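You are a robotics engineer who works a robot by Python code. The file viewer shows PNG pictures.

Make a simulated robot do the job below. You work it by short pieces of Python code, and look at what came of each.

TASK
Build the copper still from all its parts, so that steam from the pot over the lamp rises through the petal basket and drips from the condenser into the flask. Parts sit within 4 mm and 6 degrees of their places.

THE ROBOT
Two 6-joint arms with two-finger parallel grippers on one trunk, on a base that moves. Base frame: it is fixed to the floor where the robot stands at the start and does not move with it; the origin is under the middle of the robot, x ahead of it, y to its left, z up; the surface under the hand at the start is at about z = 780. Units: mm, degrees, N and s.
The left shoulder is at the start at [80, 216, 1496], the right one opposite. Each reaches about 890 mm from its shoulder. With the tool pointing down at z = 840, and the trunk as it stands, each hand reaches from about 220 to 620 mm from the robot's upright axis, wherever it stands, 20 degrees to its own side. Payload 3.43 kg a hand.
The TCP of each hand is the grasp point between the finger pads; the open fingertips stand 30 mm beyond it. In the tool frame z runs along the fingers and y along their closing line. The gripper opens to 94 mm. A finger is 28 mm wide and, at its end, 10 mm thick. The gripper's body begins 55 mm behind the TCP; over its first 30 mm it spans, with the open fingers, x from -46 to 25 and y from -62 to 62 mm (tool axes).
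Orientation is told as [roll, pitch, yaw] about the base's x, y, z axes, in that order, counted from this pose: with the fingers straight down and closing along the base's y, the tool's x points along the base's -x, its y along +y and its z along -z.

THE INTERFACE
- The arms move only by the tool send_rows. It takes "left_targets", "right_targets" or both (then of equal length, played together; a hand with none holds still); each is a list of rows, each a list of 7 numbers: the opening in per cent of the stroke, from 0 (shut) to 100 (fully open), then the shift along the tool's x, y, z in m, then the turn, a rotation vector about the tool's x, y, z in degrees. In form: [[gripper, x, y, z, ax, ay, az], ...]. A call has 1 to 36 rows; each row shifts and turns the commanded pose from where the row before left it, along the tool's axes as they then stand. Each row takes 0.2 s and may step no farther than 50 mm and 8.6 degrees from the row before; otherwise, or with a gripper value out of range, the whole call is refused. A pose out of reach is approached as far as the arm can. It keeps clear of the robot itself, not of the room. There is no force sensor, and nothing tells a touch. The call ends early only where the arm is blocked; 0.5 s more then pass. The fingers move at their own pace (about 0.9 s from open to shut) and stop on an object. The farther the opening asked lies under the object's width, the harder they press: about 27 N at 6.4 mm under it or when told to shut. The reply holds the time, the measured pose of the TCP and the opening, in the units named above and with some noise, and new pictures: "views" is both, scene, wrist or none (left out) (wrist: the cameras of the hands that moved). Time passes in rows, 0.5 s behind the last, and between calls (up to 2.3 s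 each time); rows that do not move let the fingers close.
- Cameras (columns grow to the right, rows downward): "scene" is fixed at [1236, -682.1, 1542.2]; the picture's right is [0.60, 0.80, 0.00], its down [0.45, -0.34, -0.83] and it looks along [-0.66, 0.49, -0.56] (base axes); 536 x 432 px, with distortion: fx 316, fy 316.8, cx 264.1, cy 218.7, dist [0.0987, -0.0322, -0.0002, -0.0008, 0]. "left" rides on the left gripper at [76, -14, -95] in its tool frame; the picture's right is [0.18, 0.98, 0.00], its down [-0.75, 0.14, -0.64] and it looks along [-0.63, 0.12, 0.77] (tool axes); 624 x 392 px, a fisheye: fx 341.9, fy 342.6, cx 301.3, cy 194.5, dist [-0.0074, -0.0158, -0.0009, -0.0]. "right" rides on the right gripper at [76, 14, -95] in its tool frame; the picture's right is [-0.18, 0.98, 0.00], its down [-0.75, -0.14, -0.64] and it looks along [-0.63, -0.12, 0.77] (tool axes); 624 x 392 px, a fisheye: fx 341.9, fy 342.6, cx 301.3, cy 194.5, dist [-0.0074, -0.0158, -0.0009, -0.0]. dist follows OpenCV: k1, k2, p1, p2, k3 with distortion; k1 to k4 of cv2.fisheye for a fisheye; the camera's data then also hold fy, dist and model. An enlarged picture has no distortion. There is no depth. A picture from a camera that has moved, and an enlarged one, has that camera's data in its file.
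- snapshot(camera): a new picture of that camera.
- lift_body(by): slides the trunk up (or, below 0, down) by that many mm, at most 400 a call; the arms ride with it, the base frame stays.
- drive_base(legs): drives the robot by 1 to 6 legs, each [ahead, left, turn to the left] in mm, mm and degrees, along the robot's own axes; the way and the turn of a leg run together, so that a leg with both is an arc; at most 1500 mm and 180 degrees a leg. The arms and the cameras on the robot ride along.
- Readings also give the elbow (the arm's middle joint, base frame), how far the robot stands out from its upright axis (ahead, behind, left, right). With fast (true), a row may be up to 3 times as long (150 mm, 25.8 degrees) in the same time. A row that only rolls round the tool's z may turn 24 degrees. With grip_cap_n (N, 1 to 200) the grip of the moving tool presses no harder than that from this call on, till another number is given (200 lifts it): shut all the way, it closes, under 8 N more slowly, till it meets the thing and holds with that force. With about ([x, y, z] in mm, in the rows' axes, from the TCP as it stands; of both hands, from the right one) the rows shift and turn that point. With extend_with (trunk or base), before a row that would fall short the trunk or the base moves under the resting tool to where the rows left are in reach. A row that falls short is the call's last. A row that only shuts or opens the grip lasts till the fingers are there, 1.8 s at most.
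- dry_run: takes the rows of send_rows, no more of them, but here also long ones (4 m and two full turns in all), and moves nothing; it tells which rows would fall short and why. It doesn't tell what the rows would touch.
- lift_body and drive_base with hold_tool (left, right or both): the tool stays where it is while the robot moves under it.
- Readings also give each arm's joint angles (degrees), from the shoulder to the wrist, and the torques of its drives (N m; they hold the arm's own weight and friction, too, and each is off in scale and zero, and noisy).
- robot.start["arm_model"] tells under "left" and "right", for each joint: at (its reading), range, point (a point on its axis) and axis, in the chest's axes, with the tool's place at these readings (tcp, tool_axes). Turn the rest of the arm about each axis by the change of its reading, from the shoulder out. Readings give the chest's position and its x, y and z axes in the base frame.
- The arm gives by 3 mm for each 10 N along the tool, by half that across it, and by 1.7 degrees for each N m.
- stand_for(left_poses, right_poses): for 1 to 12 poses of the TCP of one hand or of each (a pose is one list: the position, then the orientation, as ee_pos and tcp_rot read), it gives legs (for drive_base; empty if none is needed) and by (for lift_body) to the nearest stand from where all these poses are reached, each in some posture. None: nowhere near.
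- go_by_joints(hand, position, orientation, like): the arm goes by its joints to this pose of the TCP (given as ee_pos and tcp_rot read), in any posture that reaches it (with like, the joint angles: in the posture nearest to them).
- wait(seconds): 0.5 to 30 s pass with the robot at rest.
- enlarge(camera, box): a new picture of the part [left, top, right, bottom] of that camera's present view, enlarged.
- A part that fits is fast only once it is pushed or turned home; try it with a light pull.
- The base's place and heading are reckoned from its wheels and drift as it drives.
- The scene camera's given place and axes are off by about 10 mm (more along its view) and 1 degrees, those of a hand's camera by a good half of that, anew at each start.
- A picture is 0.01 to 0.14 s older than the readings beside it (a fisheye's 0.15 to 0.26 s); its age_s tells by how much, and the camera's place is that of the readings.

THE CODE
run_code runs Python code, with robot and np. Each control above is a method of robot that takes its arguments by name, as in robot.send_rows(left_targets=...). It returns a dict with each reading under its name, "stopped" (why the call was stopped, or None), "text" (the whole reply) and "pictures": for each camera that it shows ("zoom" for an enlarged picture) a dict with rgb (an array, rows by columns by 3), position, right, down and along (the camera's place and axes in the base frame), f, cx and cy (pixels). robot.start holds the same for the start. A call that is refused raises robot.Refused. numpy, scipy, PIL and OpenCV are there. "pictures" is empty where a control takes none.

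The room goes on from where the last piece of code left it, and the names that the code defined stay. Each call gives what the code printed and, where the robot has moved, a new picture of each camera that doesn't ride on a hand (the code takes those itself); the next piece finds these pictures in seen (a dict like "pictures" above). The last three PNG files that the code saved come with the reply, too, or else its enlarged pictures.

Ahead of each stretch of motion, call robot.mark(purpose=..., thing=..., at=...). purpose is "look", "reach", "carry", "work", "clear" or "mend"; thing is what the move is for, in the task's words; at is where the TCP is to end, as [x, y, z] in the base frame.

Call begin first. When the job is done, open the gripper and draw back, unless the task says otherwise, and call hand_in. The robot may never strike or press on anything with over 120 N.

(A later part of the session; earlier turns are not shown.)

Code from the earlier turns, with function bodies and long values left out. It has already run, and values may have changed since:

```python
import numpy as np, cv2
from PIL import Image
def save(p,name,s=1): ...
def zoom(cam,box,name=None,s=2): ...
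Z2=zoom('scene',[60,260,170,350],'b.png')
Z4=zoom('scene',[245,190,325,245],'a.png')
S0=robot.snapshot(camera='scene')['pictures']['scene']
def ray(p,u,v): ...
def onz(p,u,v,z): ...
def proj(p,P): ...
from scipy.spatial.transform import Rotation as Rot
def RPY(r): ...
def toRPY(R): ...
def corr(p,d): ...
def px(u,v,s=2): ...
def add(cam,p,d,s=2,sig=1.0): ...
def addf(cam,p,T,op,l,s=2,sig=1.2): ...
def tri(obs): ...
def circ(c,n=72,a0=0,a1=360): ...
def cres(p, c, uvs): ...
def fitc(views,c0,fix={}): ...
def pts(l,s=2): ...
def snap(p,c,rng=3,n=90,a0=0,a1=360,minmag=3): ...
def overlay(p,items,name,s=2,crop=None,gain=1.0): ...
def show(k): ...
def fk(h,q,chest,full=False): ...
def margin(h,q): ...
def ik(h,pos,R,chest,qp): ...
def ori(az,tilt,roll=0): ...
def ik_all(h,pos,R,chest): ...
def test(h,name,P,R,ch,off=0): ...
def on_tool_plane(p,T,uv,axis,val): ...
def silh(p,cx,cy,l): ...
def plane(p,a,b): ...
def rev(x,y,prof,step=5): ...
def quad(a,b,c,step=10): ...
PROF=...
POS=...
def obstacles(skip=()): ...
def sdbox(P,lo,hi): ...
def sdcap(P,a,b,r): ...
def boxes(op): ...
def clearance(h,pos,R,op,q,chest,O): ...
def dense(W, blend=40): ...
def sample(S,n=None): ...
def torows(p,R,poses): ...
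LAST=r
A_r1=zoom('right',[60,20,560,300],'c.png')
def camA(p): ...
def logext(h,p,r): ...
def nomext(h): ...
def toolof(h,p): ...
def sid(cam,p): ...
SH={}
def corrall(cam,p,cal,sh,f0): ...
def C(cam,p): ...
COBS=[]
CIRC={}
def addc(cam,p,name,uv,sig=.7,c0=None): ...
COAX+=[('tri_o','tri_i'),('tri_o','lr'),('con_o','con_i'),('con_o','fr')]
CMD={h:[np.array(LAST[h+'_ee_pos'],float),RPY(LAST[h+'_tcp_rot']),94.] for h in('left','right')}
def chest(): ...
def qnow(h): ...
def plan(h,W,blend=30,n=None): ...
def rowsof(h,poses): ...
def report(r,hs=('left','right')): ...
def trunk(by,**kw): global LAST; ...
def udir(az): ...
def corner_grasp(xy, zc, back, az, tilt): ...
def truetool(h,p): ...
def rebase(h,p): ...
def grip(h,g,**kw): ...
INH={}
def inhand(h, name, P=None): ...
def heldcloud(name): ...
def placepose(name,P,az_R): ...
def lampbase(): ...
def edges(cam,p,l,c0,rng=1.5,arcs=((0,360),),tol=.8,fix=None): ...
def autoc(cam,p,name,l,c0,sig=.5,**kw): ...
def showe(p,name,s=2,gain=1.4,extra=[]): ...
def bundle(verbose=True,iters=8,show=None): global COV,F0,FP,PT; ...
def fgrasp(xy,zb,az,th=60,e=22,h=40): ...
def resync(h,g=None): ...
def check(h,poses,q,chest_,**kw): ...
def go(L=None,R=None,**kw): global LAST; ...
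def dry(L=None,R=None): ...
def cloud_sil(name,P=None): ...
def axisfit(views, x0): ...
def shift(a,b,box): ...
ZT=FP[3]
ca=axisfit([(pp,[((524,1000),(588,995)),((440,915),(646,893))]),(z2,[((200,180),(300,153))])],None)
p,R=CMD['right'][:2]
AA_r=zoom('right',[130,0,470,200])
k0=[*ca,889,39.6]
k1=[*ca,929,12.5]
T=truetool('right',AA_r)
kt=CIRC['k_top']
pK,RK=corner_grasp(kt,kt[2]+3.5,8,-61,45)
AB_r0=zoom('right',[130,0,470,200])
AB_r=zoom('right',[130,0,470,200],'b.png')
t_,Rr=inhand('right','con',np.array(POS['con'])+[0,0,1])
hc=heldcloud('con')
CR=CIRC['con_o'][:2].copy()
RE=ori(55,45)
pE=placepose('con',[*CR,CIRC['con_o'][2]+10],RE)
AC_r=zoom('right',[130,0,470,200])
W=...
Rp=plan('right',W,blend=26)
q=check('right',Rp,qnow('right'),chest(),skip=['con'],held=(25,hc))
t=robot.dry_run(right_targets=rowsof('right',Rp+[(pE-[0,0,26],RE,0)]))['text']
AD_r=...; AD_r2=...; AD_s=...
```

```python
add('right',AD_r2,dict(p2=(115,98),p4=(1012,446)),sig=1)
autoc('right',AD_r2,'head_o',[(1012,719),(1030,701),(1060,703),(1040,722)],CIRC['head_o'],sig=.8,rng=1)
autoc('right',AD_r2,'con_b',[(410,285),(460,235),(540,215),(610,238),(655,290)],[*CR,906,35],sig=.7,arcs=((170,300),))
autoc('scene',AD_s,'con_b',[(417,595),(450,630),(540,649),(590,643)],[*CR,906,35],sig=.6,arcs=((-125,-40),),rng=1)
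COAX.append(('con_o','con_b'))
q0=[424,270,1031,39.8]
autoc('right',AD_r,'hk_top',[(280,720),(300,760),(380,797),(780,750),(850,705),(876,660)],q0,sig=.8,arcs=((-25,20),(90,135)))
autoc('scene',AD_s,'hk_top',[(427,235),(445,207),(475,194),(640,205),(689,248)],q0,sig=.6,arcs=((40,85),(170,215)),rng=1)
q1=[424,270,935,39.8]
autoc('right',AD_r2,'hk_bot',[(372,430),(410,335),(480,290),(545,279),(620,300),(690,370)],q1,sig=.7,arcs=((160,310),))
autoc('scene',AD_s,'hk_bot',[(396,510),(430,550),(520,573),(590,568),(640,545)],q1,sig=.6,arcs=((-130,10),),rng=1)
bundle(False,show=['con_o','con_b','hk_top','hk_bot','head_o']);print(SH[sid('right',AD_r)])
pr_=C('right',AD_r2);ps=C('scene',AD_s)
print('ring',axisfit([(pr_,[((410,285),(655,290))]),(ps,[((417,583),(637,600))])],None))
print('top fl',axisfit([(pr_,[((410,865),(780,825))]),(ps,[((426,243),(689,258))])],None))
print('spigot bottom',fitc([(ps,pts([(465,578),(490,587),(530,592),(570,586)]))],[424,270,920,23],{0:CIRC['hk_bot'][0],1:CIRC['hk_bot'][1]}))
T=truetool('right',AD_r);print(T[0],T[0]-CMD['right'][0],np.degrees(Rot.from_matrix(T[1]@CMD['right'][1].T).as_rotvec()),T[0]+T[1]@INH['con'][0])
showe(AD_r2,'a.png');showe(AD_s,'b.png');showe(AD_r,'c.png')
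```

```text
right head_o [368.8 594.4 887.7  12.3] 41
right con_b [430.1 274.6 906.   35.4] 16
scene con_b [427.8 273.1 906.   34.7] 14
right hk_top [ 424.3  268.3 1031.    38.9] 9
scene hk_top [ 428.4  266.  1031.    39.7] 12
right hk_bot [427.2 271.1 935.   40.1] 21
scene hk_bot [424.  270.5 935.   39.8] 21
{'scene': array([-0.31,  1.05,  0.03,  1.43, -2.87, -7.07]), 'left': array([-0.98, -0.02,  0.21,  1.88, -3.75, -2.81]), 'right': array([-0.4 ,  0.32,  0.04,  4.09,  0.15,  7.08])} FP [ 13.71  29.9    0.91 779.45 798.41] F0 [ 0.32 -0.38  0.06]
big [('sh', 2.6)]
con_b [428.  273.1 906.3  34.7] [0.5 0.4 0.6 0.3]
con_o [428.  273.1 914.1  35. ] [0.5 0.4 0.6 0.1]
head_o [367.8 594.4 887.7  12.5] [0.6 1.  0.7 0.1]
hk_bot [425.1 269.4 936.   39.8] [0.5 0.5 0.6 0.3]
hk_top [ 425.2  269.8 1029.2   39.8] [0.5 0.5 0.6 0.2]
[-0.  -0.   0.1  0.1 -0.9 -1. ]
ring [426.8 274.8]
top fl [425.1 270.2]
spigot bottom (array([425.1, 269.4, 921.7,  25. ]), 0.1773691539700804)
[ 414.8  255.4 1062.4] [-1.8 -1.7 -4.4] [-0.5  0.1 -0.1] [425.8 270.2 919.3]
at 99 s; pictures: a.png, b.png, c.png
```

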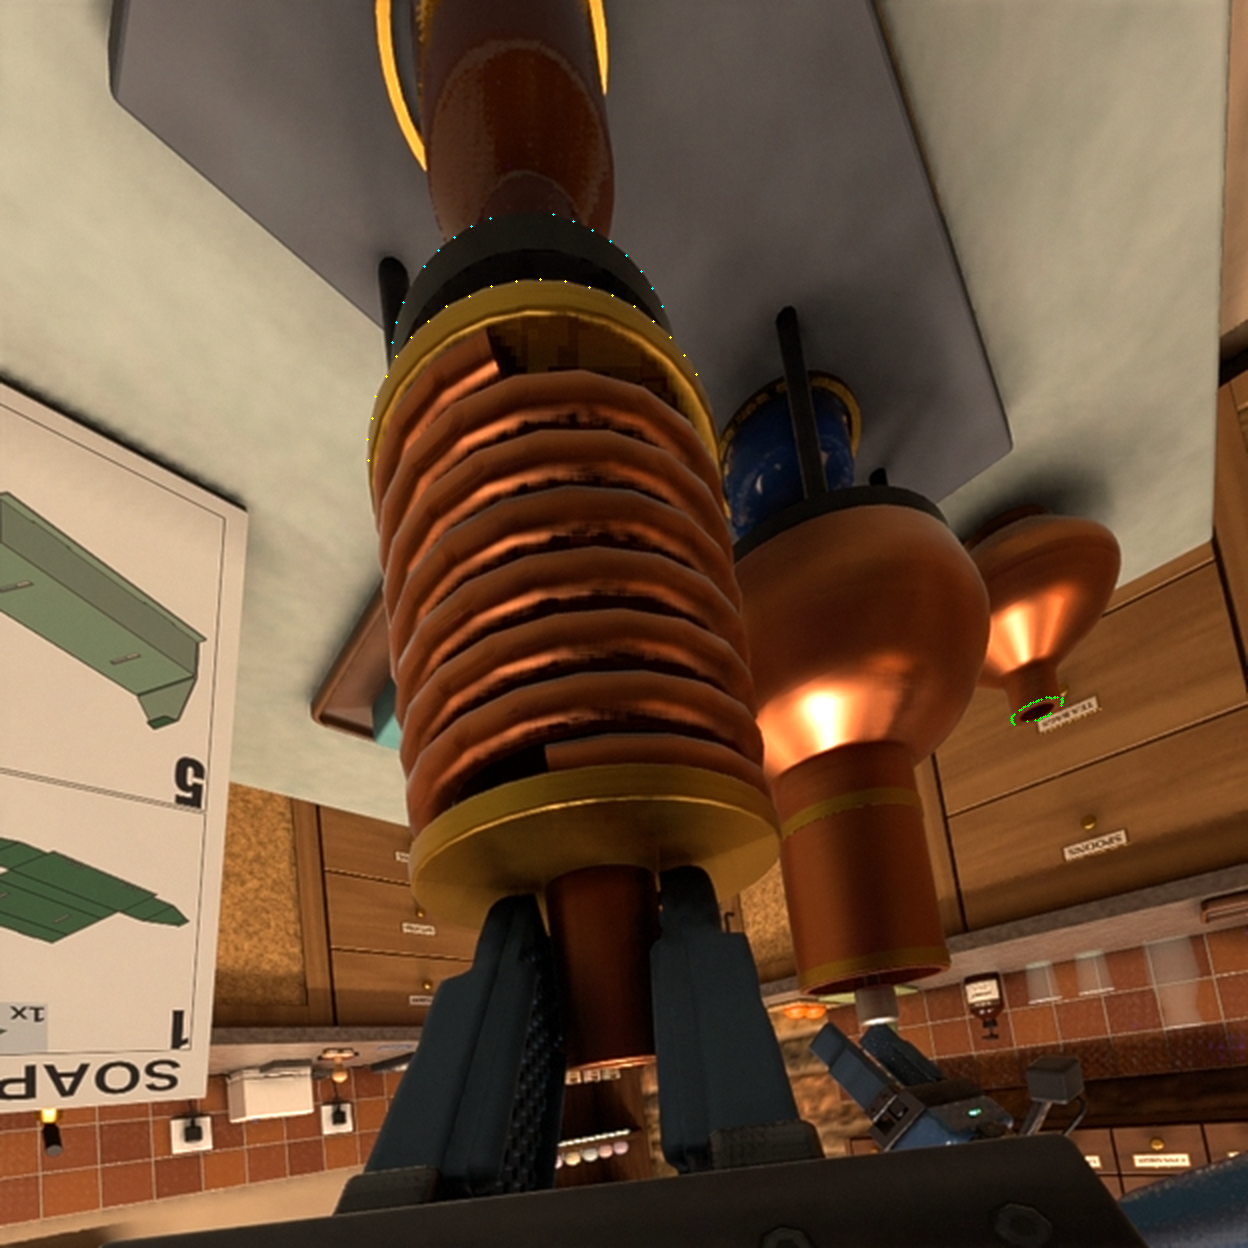

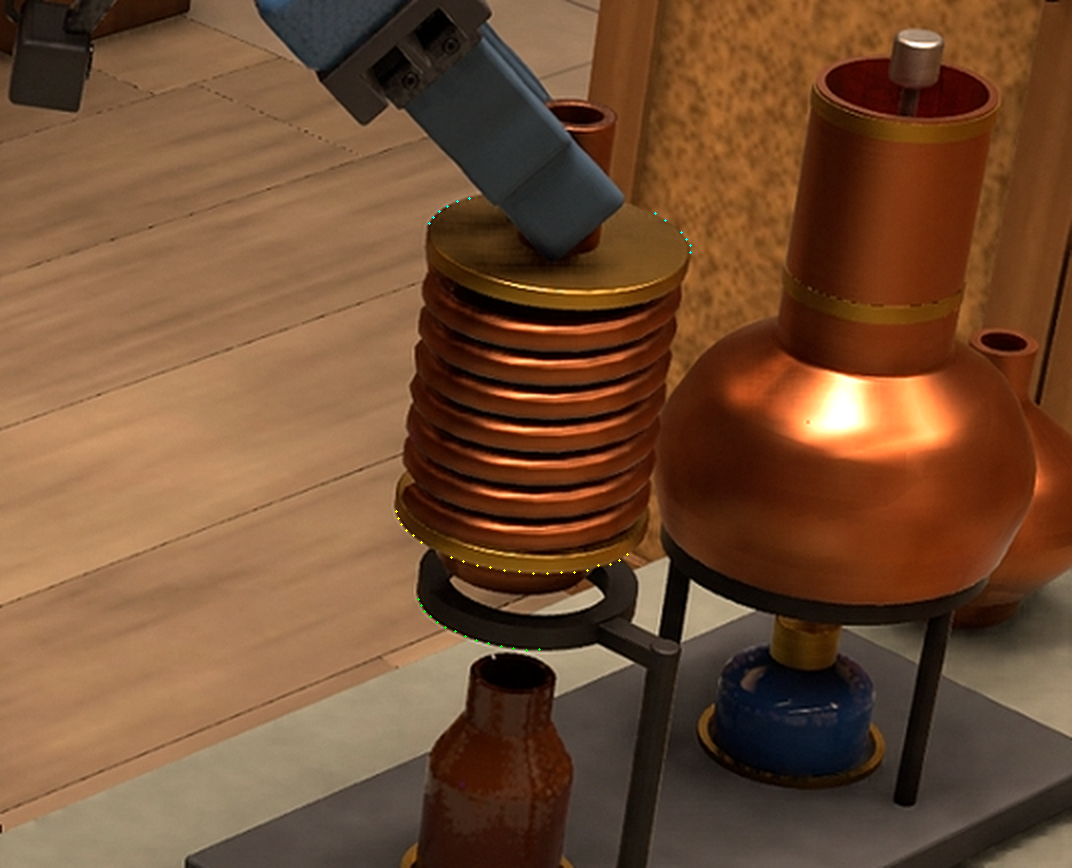

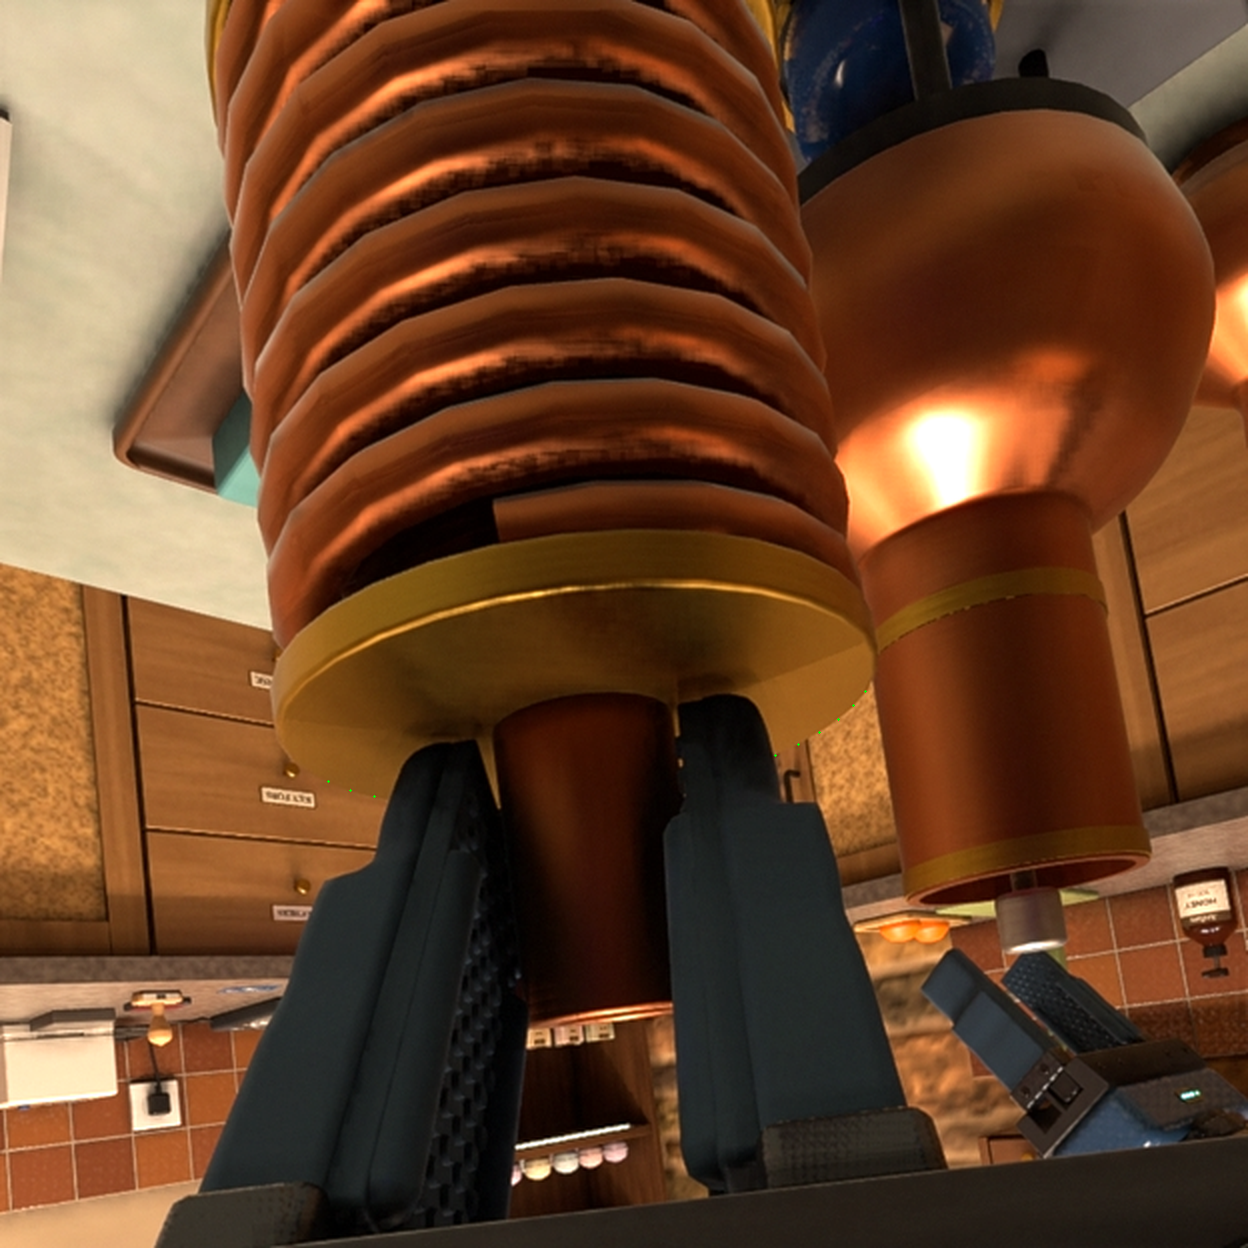

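```python
COBS[:]=[o for o in COBS if o[2][:3]!='hk_']
CMD['right'][0]=T[0].copy();p,R=CMD['right'][:2];d=np.array([2.9,3.7,0])
tq0=np.array(LAST['right_joint torques'])
r=go(None,plan('right',[(p+d+[0,0,-1],R,0,3),(p+d+[0,0,-13],R,0,5)],blend=10))
AE_r=zoom('right',[60,0,540,30]);AE_s=zoom('scene',[303,160,343,192],'a.png')
dt=np.array(r['right_joint torques'])-tq0;print(dt)
if abs(dt[1])<1.6 and abs(dt[3])<1.6:
    r=go(None,plan('right',[(p+d+[0,0,-23.5],R,0,4)],blend=10))
    AE_r2=zoom('right',[60,0,540,30],'b.png');AE_s2=zoom('scene',[303,160,343,192],'c.png')
    print(shift(AE_s,AE_s2,(350,20,700,250)),AE_s['f']/1400*.9)
```

```text
t 100.1 stopped None
right [ 418.1  258.6 1050.7] err [ 0.4 -0.5  1.3] rot err [-0.4  0.2  0.1] open 25.5 q [-43. -10.   0. 118.   9. -64. -12.] tq [-0.48, 9.41, -0.65, 10.35, 0.43, 1.05, -0.01]
chest [44.6, 160.3, 1496.5]
[ 0.5  0.5 -0.  -0.1  0.  -0.1 -0. ]
t 101.1 stopped None
right [ 417.8  258.9 1041.3] err [ 0.1 -0.2  2.4] rot err [-0.2 -0.1 -0.1] open 25.5 q [-43. -10.   0. 116.   9. -62. -13.] tq [-0.33, 7.62, -0.53, 8.2, 0.46, 0.75, -0.1]
chest [44.3, 160.1, 1496.6]
(array([ 1.2, -5.9]), 0.736) 2.74275
at 101 s; pictures: scene, a.png, b.png, c.png
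```

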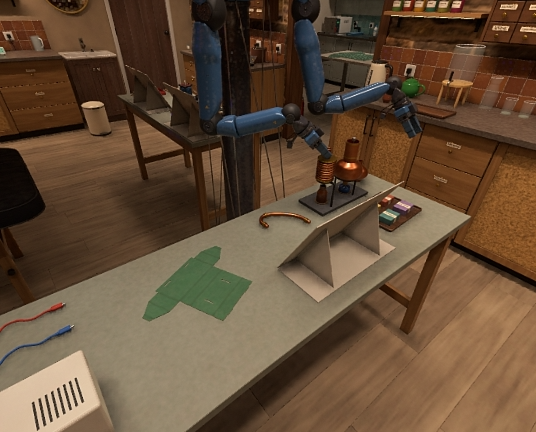

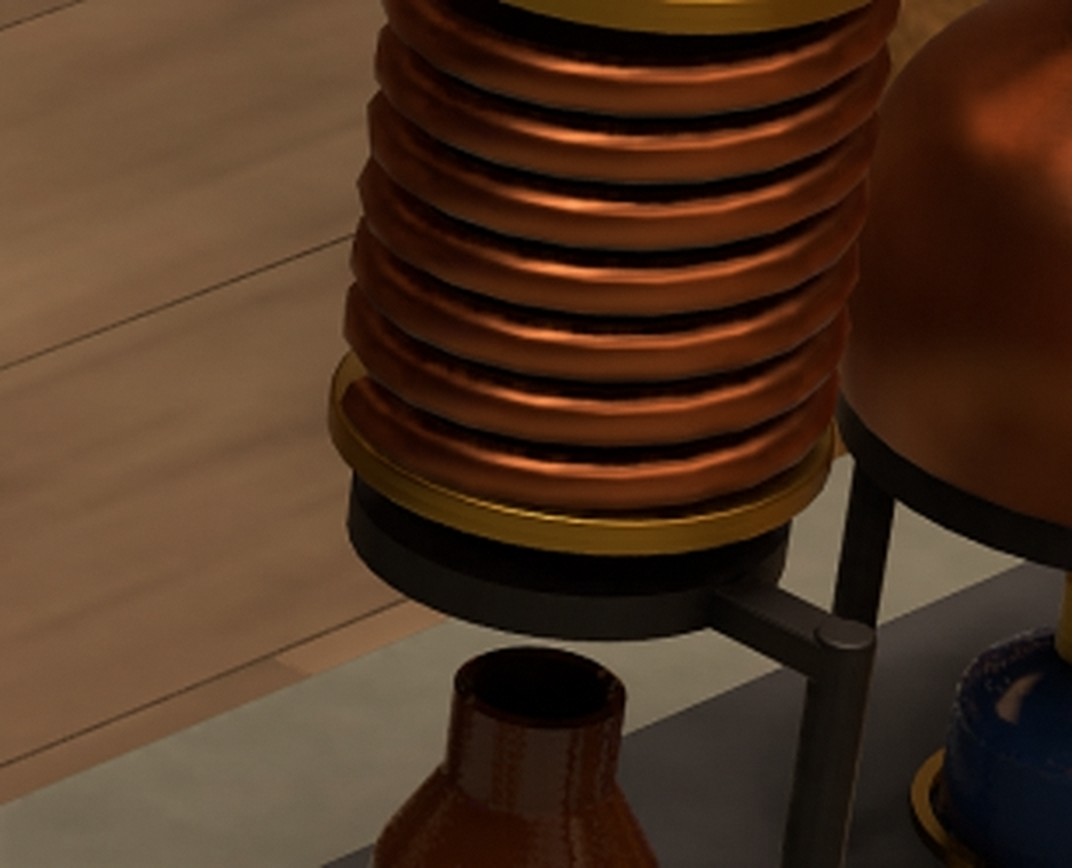

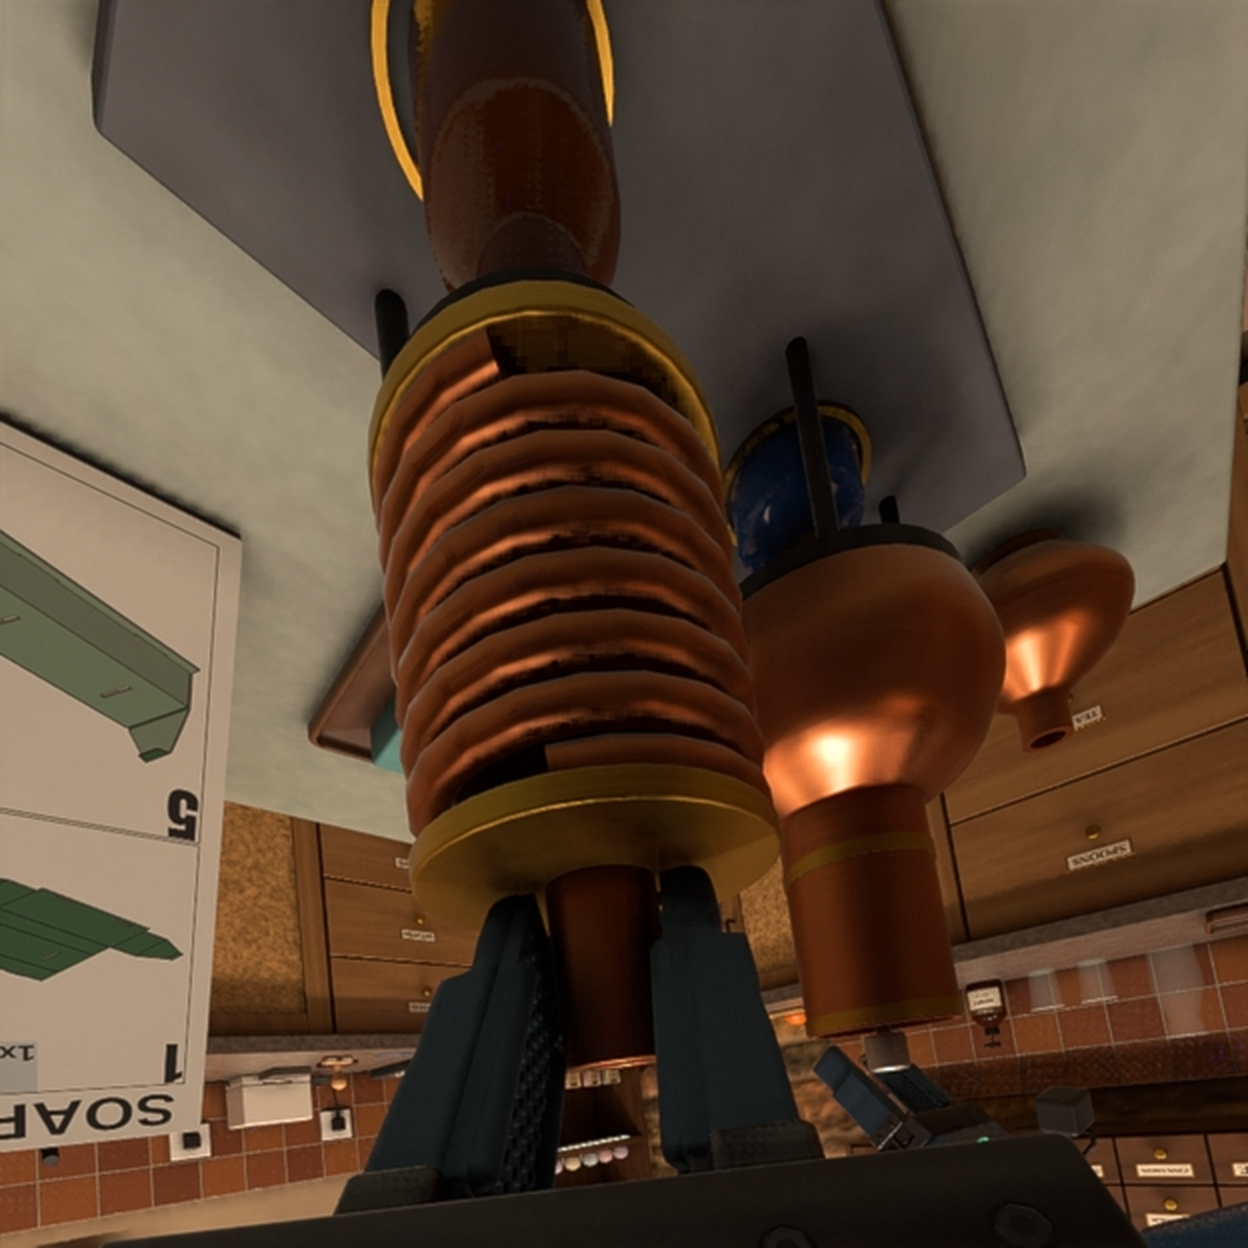

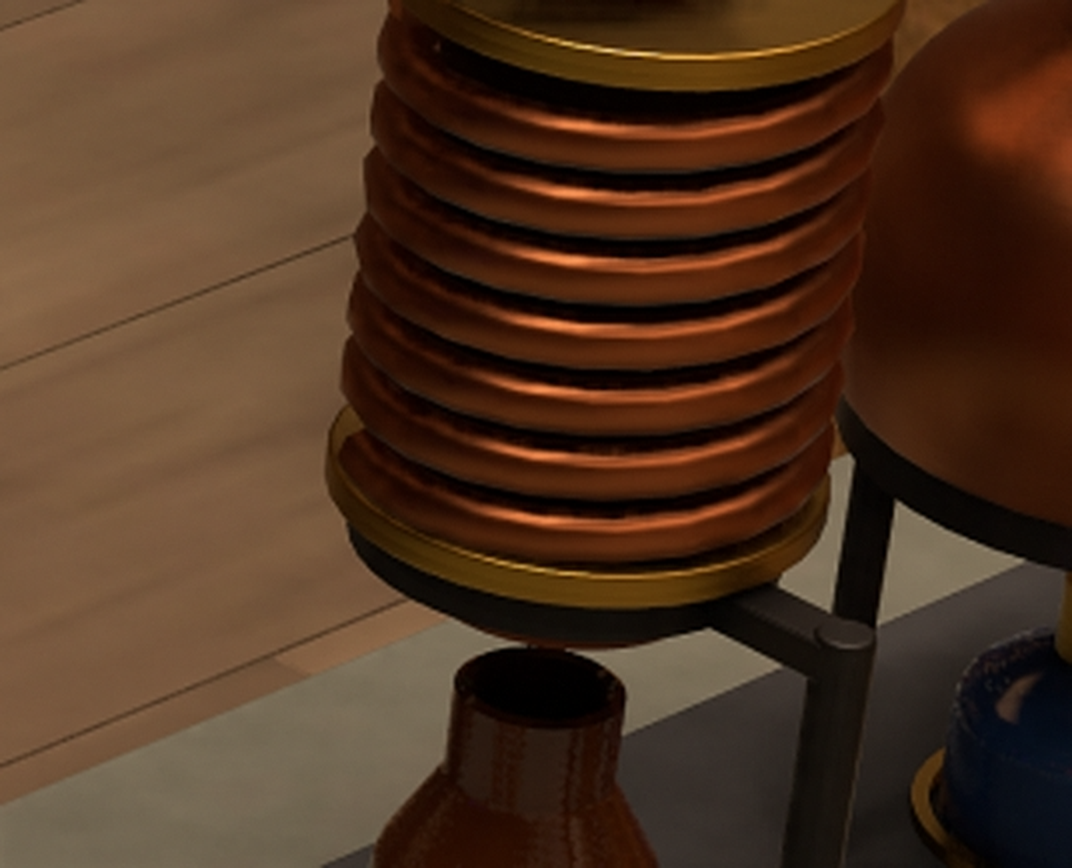

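```python
robot.mark(purpose='clear',thing='condenser',at=(CMD['right'][0]-CMD['right'][1][:,2]*50).round().tolist())
r=grip('right',48)
POS['con']=[*CR,914.1-14.5]
AF_r=zoom('right',[130,0,470,200]);AF_p=zoom('scene',[252,200,318,236],'b.png')
sc=C('scene',S0);print('other table',onz(sc,660/2.5,315/2.5,780),onz(sc,293/2.5,238/2.5,780),onz(sc,640/2.5,525/2.5,0))
# top-down rectified view of the lying pipe from the right camera and the scene camera
def ortho(p,x0,x1,y0,y1,z,s=5):
    xs=np.arange(x0,x1,1/s);ys=np.arange(y0,y1,1/s);Y,X=np.meshgrid(ys,xs)
    uv=proj(p,np.stack([X.ravel(),Y.ravel(),X.ravel()*0+z],1)).reshape(X.shape+(2,)).astype(np.float32)
    return cv2.remap(p['rgb'].astype(np.uint8),uv[...,0],uv[...,1],cv2.INTER_CUBIC)
zp=ZT+10
o1=ortho(C('right',A_r1),335,520,-60,150,zp);o2=ortho(C('scene',Z4),335,520,-60,150,zp)
Image.fromarray(o1).save('a.png');Image.fromarray(o2).save('c.png')
```

```text
t 101.9 stopped None
right [ 419.1  258.4 1039.7] err [ 1.4 -0.7  0.8] rot err [0.  0.  0.1] open 48.4 q [-43. -10.   0. 116.  10. -62. -13.] tq [-1.01, 5.55, -0.52, 6.76, 0.36, 0.42, -0.05]
chest [43.5, 159.3, 1495.2]
other table [-578.6  717.7  780. ] [-1964.7   120.1   780. ] [-678.7  713.3    0. ]
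at 102 s; pictures: scene, b.png, a.png, c.png
```

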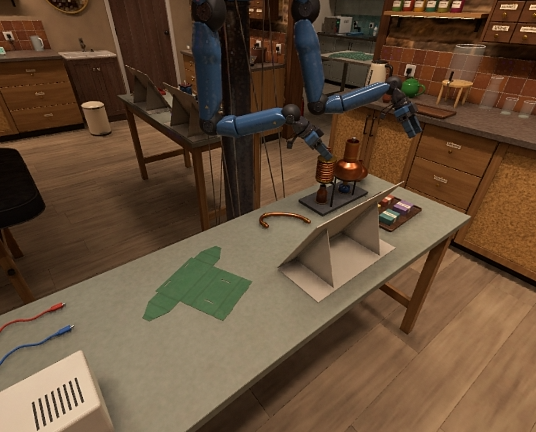

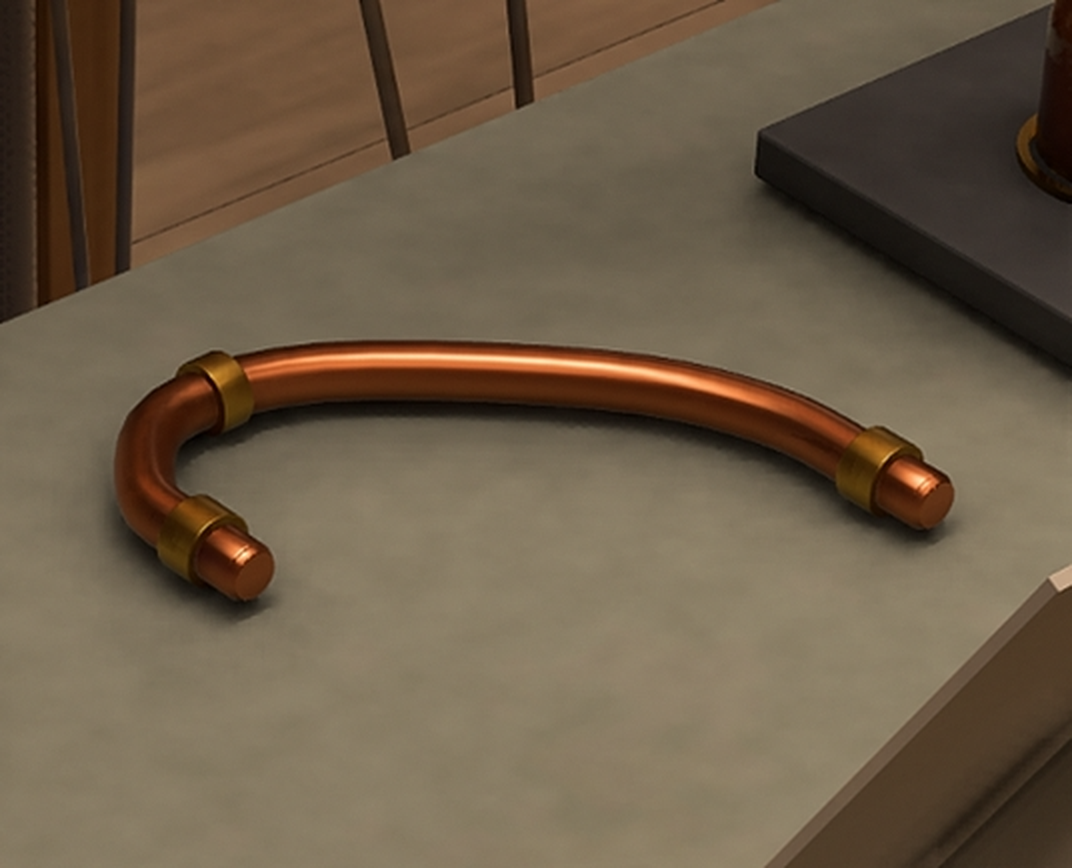

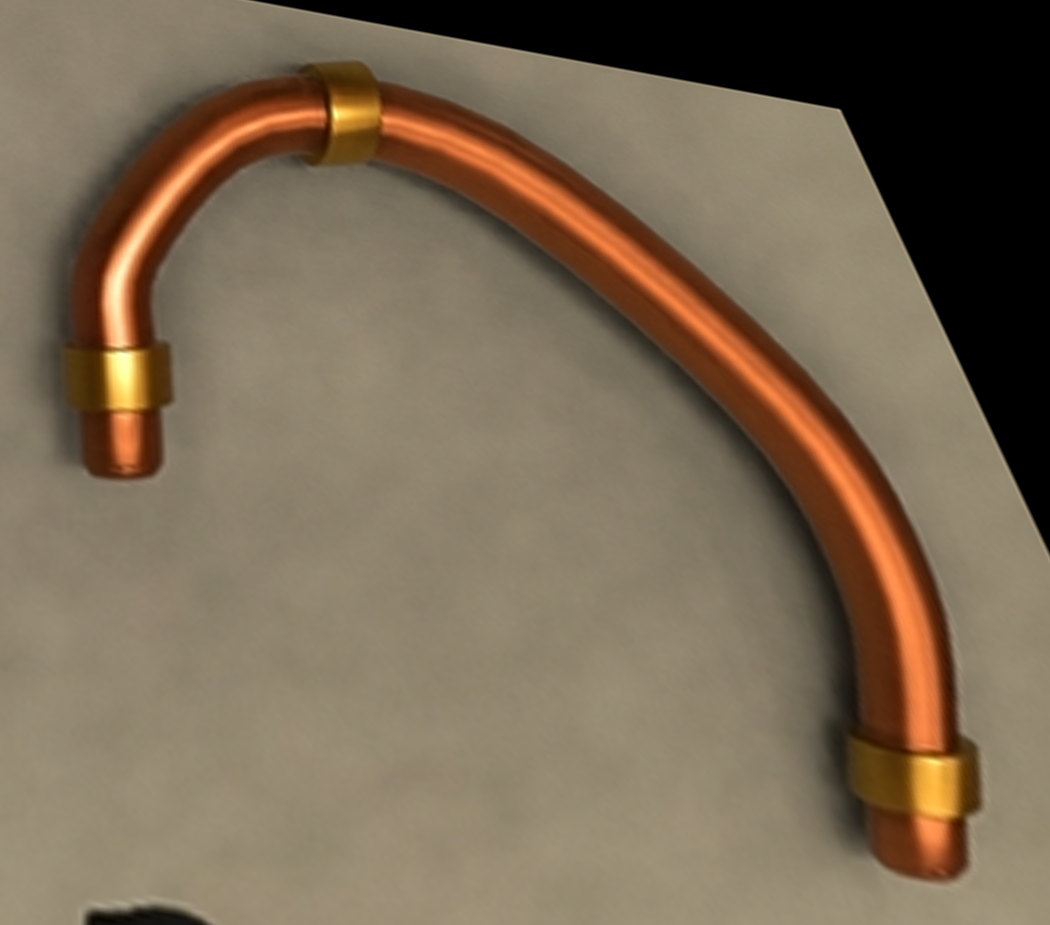

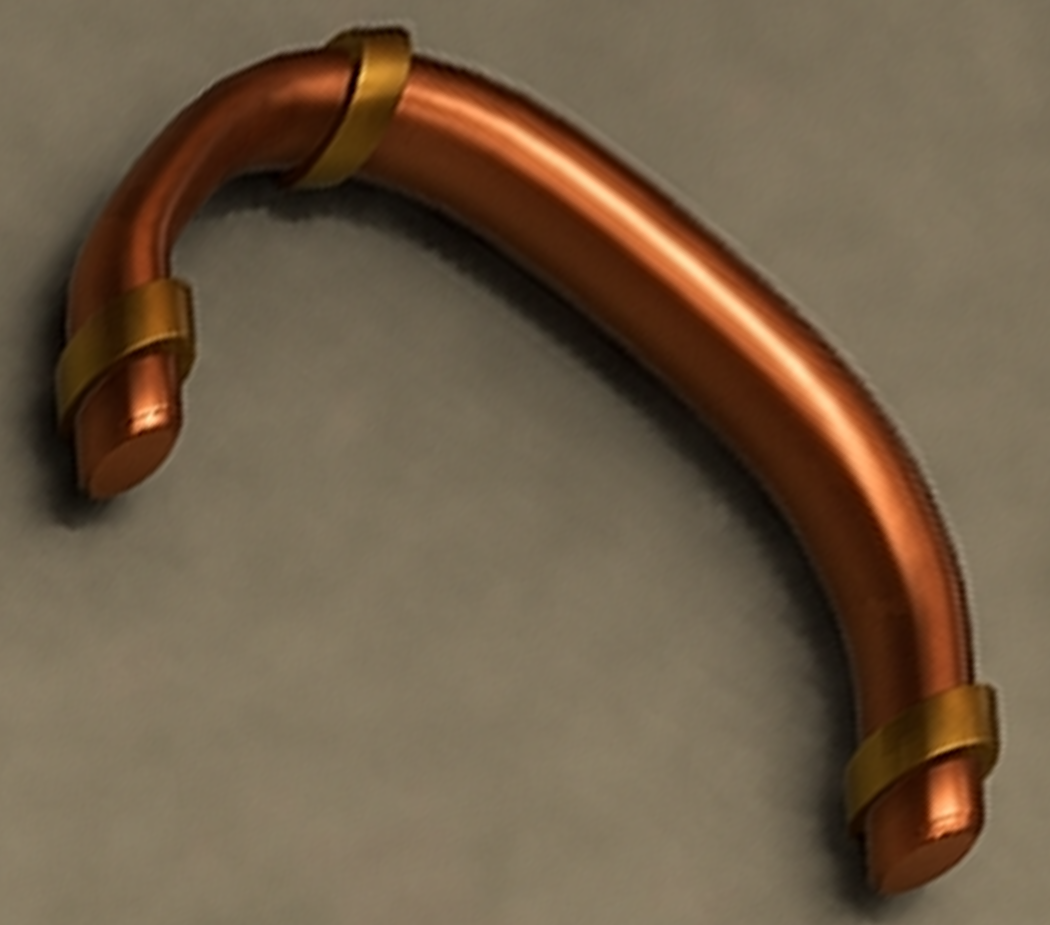

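```python
from scipy.interpolate import splprep,splev
cl=np.array([(124,472),(119,376),(114,310),(122,255),(152,205),(195,158),(245,125),(295,113),(345,113),(420,128),(500,168),(600,243),(700,332),(790,425),(850,510),(890,600),(905,680),(915,778),(920,872)],float)
cw=np.stack([335+cl[:,1]/5-1.0,-60+cl[:,0]/5+.5,np.full(len(cl),zp)],1)
tck,_=splprep(cw[:,:2].T,s=1.0,k=3);ss=np.linspace(0,1,400);cc=np.array(splev(ss,tck)).T
A0,B0=cw[0],cw[-1];AB=B0-A0;Ld=np.linalg.norm(AB);dv=np.sqrt(Ld**2-155.2**2);print('A',A0,'B',B0,'len',Ld,'dv',dv)
ang=np.arctan2(AB[1],AB[0])+np.arctan2(dv,155.2);u0=np.array([np.cos(ang),np.sin(ang),0]);v0=np.cross([0,0,1],u0);print('u',u0.round(3).tolist(),'v',v0.round(3).tolist())
RP0=np.stack([u0,v0,[0,0,1]],1)   # pipe frame lying; origin A tip
CL=np.c_[(cc-A0[:2])@u0[:2],(cc-A0[:2])@v0[:2],np.zeros(400)]
w=np.r_[0,np.linalg.norm(np.diff(CL,axis=0),axis=1)];print('com',(CL*w[:,None]).sum(0)/w.sum(),'length',w.sum())
ig=np.argmin(np.abs(CL[:,0]-92));tg=CL[ig+8]-CL[ig-8];tg/=np.linalg.norm(tg);print('grip',CL[ig],np.degrees(np.arctan2(tg[1],tg[0])))
def pipegrasp(sx):
    x=sx*tg;z=np.array([0,0,-1.]);return CL[ig]-z*22.5,np.stack([x,np.cross(z,x),z],1)  # tool pose in the pipe frame
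SA=np.array([426.8,428.3,1137.]);SB=np.array([428,273.1,1049.])
uF=(SB-SA)*[1,1,0];uF/=np.linalg.norm(uF);RPF=np.stack([uF,[0,0,1],np.cross(uF,[0,0,1])],1);AF=SA-[0,0,13.5]
for chx in ([-110,230,1496],[-80,230,1496],[-110,200,1496]):
  print(chx)
  for sx in(-1,1):
    g,Rg=pipegrasp(sx)
    test('right','pick %d'%sx,A0+RP0@g,RP0@Rg,chx);test('right','final %d'%sx,AF+RPF@g,RPF@Rg,chx)
  for th in (35,42):
    pH,RH=corner_grasp(POS['head'],867,5,20,th);test('left','head pick',pH,RH,chx);pH,RH=corner_grasp(SA,1116+25,5,0,th);test('left','head place',pH,RH,chx)
print('table behind',[onz(C('scene',seen['scene']),*u,780) for u in((172,150),(118,96),(160,135))])
_=zoom('scene',[110,80,280,240],'a.png')
```

```text
A [428.4 -34.7 789. ] B [508.4 124.5 789. ] len 178.17025565452838 dv 87.50771394568596
u [-0.048, 0.999, 0.0] v [-0.999, -0.048, 0.0]
com [84.8 16.7  0. ] length 306.75794663125856
grip [92.1 45.9  0. ] -41.93976504319046
[-110, 230, 1496]
   pick -1 [([-6, 14, 0, 58, 0, -71, -45], 43)]
   final -1 [([-54, 6, 0, 96, -81, -55, -153], 19), ([-54, 6, 0, 96, 99, 55, 27], 51)]
   pick 1 [([-6, 14, 0, 58, 0, -71, 135], 37)]
   final 1 [([-54, 6, 0, 96, -81, -55, 27], 51), ([-54, 6, 0, 96, 99, 55, -153], 19)]
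   head pick [([21, -8, 0, 93, 1, -50, -1], 53)]
   head place [([-3, 7, 0, 129, -2, -101, 2], 14)]
   head pick [([21, -11, 0, 93, 1, -40, -1], 53)]
   head place [([-3, 2, 0, 131, -2, -91, 2], 15)]
[-80, 230, 1496]
   pick -1 [([-6, 8, 0, 66, 0, -73, -45], 41)]
   final -1 [([-58, 4, 0, 99, -82, -58, -153], 19), ([-58, 4, 0, 99, 98, 58, 27], 48)]
   pick 1 [([-6, 8, 0, 66, 0, -73, 135], 36)]
   final 1 [([-58, 4, 0, 99, -82, -58, 27], 48), ([-58, 4, 0, 99, 98, 58, -153], 19)]
   head pick [([23, -13, 0, 97, 2, -50, -4], 49)]
   head place [([-3, 3, 0, 134, -2, -102, 2], 13)]
   head pick [([23, -16, 0, 97, 3, -39, -5], 50)]
   head place [([-4, -3, 0, 136, -2, -92, 3], 10)]
[-110, 200, 1496]
   pick -1 [([-10, 14, 0, 57, 0, -71, -41], 43)]
   final -1 [([-57, 10, 0, 91, -83, -57, -151], 20), ([-57, 10, 0, 91, 97, 57, 29], 50)]
   pick 1 [([-10, 14, 0, 57, 0, -71, 139], 32)]
   final 1 [([-57, 10, 0, 91, -83, -57, 29], 50), ([-57, 10, 0, 91, 97, 57, -151], 20)]
   head pick [([26, -7, 0, 92, 4, -50, -8], 55), ([26, -7, 0, 92, -176, 50, 172], -11)]
   head place [([2, 7, 0, 129, 1, -101, -2], 14)]
   head pick [([26, -10, 0, 91, 7, -40, -10], 55), ([26, -10, 0, 91, -173, 40, 170], -9)]
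   head place [([2, 2, 0, 131, 2, -91, -2], 15)]
table behind [array([-549.7,   -7. ,  780. ]), array([-1934.5,   117.4,   780. ]), array([-827.4,   34.9,  780. ])]
at 102 s; pictures: a.png
```

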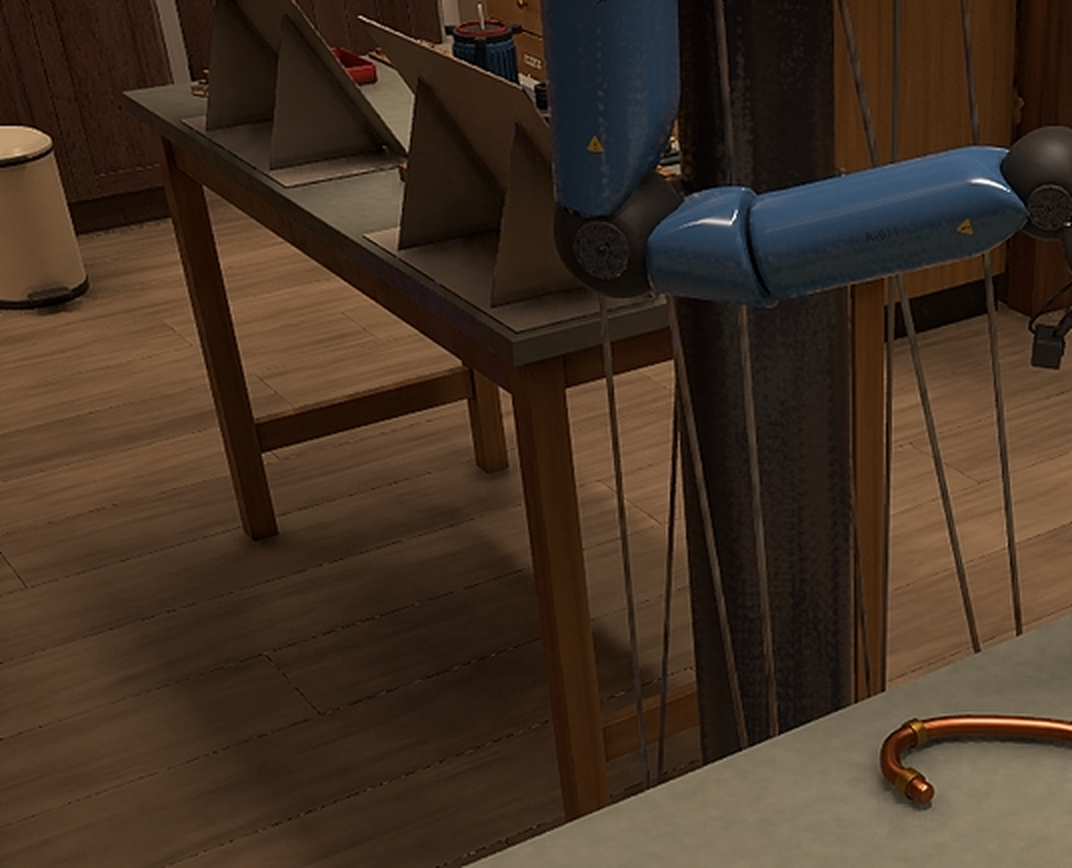

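```python
zb=C('scene',_);f1=onz(zb,*px(262,538),0);f2=onz(zb,*px(492,470),0);print('far legs',f1,f2)
for h in(740,760,780,800):print(h,'far corner',onz(zb,*px(124,92),h),'near corner',onz(zb,*px(513,343),h),onz(zb,*px(665,306),h),'right corner',onz(sc,660/2.5,315/2.5,h))
print('stands out',LAST['stands out'])
```

```text
far legs [-1809.7   140.7    -0. ] [-1821.6   619.3     0. ]
740 far corner [-2127.9   163.3   740. ] near corner [-666.8  177.5  740. ] [-666.6  392.5  740. ] right corner [-673.3  790.6  740. ]
760 far corner [-2044.6   142.4   760. ] near corner [-619.6  156.2  760. ] [-619.4  365.8  760. ] right corner [-626.   754.1  760. ]
780 far corner [-1961.3   121.5   780. ] near corner [-572.5  134.9  780. ] [-572.3  339.2  780. ] right corner [-578.6  717.7  780. ]
800 far corner [-1877.9   100.5   800. ] near corner [-525.3  113.6  800. ] [-525.1  312.6  800. ] right corner [-531.3  681.2  800. ]
stands out [524.0, 381.0, 578.0, 338.0]
at 102 s; pictures: none, as the robot has not moved
```

```python
g,Rg=pipegrasp(-1);g=CL[ig]+[0,0,23.3];pQ=A0+RP0@g;RQ=RP0@Rg;print(pQ,toRPY(RQ))
DV=np.array([-134,65,0.])
p,R=CMD['right'][:2]
W=[(p-R[:,2]*48+[0,-6,-4],R,48,20),(np.array([440,130,1035.]),ori(55,30),45,36),(pQ-DV+[0,0,66],RQ,42,40)]
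Rp=plan('right',W,blend=24)
q=check('right',Rp,qnow('right'),chest())
check('right',[(pQ-DV*(1-s)+[0,0,66],RQ,42) for s in(.5,)],q,chest()+DV*.5,thr=60)
t=robot.dry_run(right_targets=rowsof('right',Rp))['text'];print(t)
if t.startswith('every row'):
    robot.mark(purpose='reach',thing='swan-neck pipe',at=(pQ+[0,0,66]).round().tolist())
    r=go(None,Rp)
    AG_r=zoom('right',[60,0,540,200],'a.png');AG_s=zoom('scene',[298,128,378,200],'b.png')
    robot.mark(purpose='reach',thing='still head',at=[358,591,900])
    r=robot.drive_base(legs=[[float(DV[0]),float(DV[1]),0]]);LAST=r;print(r['text'])
```

```text
[378.1  55.1 812.3] [ 0.   0.  50.8]
right 13 rows; joint margin 21 (3, array([-36., -15.,   0., 126.,  13., -72., -19.])) max step 9 end q [ -7.   6.   0.  80.   0. -87. -44.] 
    {'con': (3.7, 'tip+', 0)}
    mast dist (213, 0, 'fore')
right 1 rows; joint margin 28 (0, array([ -7.,   6.,   0.,  80.,   0., -87., -44.])) max step 0 end q [ -7.   6.   0.  80.   0. -87. -44.] 
    {'pipe': (48.3, 'tip+', 0)}
    mast dist (230, 0, 'upper')
every row is in reach
t 105.0 stopped None
right [510.2 -12.1 879.6] err [-1.9 -2.2  1.3] rot err [-0.3  0.1  0.1] open 42.3 q [ -7.   6.   0.  81.  -0. -87. -44.] tq [-0.87, 11.15, -0.59, 7.48, -0.02, 0.05, 0.02]
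chest [43.7, 159.5, 1495.2]
t: 107.0
left_ee_pos: [397.1, 754.5, 1069.4]
left_tcp_rot: [-0.2, -40.1, 12.0]
left_opening: 60.8
left_joint angles: [46.1, 8.6, 0.0, 103.1, 21.7, -77.7, -32.0]
left_joint torques: [0.12, 11.55, -1.01, 5.93, 0.58, 0.9, -0.23]
left_elbow: [56.5, 505.2, 1139.4]
right_ee_pos: [376.2, 53.6, 881.3]
right_tcp_rot: [-0.3, 0.3, 50.8]
right_opening: 42.3
right_joint angles: [-6.9, 5.8, 0.0, 81.3, -0.3, -87.1, -44.1]
right_joint torques: [-0.54, 11.42, -0.54, 7.44, 0.01, 0.05, -0.01]
right_elbow: [65.2, 19.7, 1139.7]
trunk travel left (down, up): [-827.0, 13.0]
robot x, y, heading: [-89.8, 223.5, -0.3]
stands out: [522.0, 402.0, 578.0, 340.0]
chest position: [-91.3, 224.8, 1494.2]
chest axes: [[1.0, -0.0032, 0.0013], [0.0032, 1.0, -0.0005], [-0.0013, 0.0005, 1.0]]
at 107 s; pictures: scene, a.png, b.png
```

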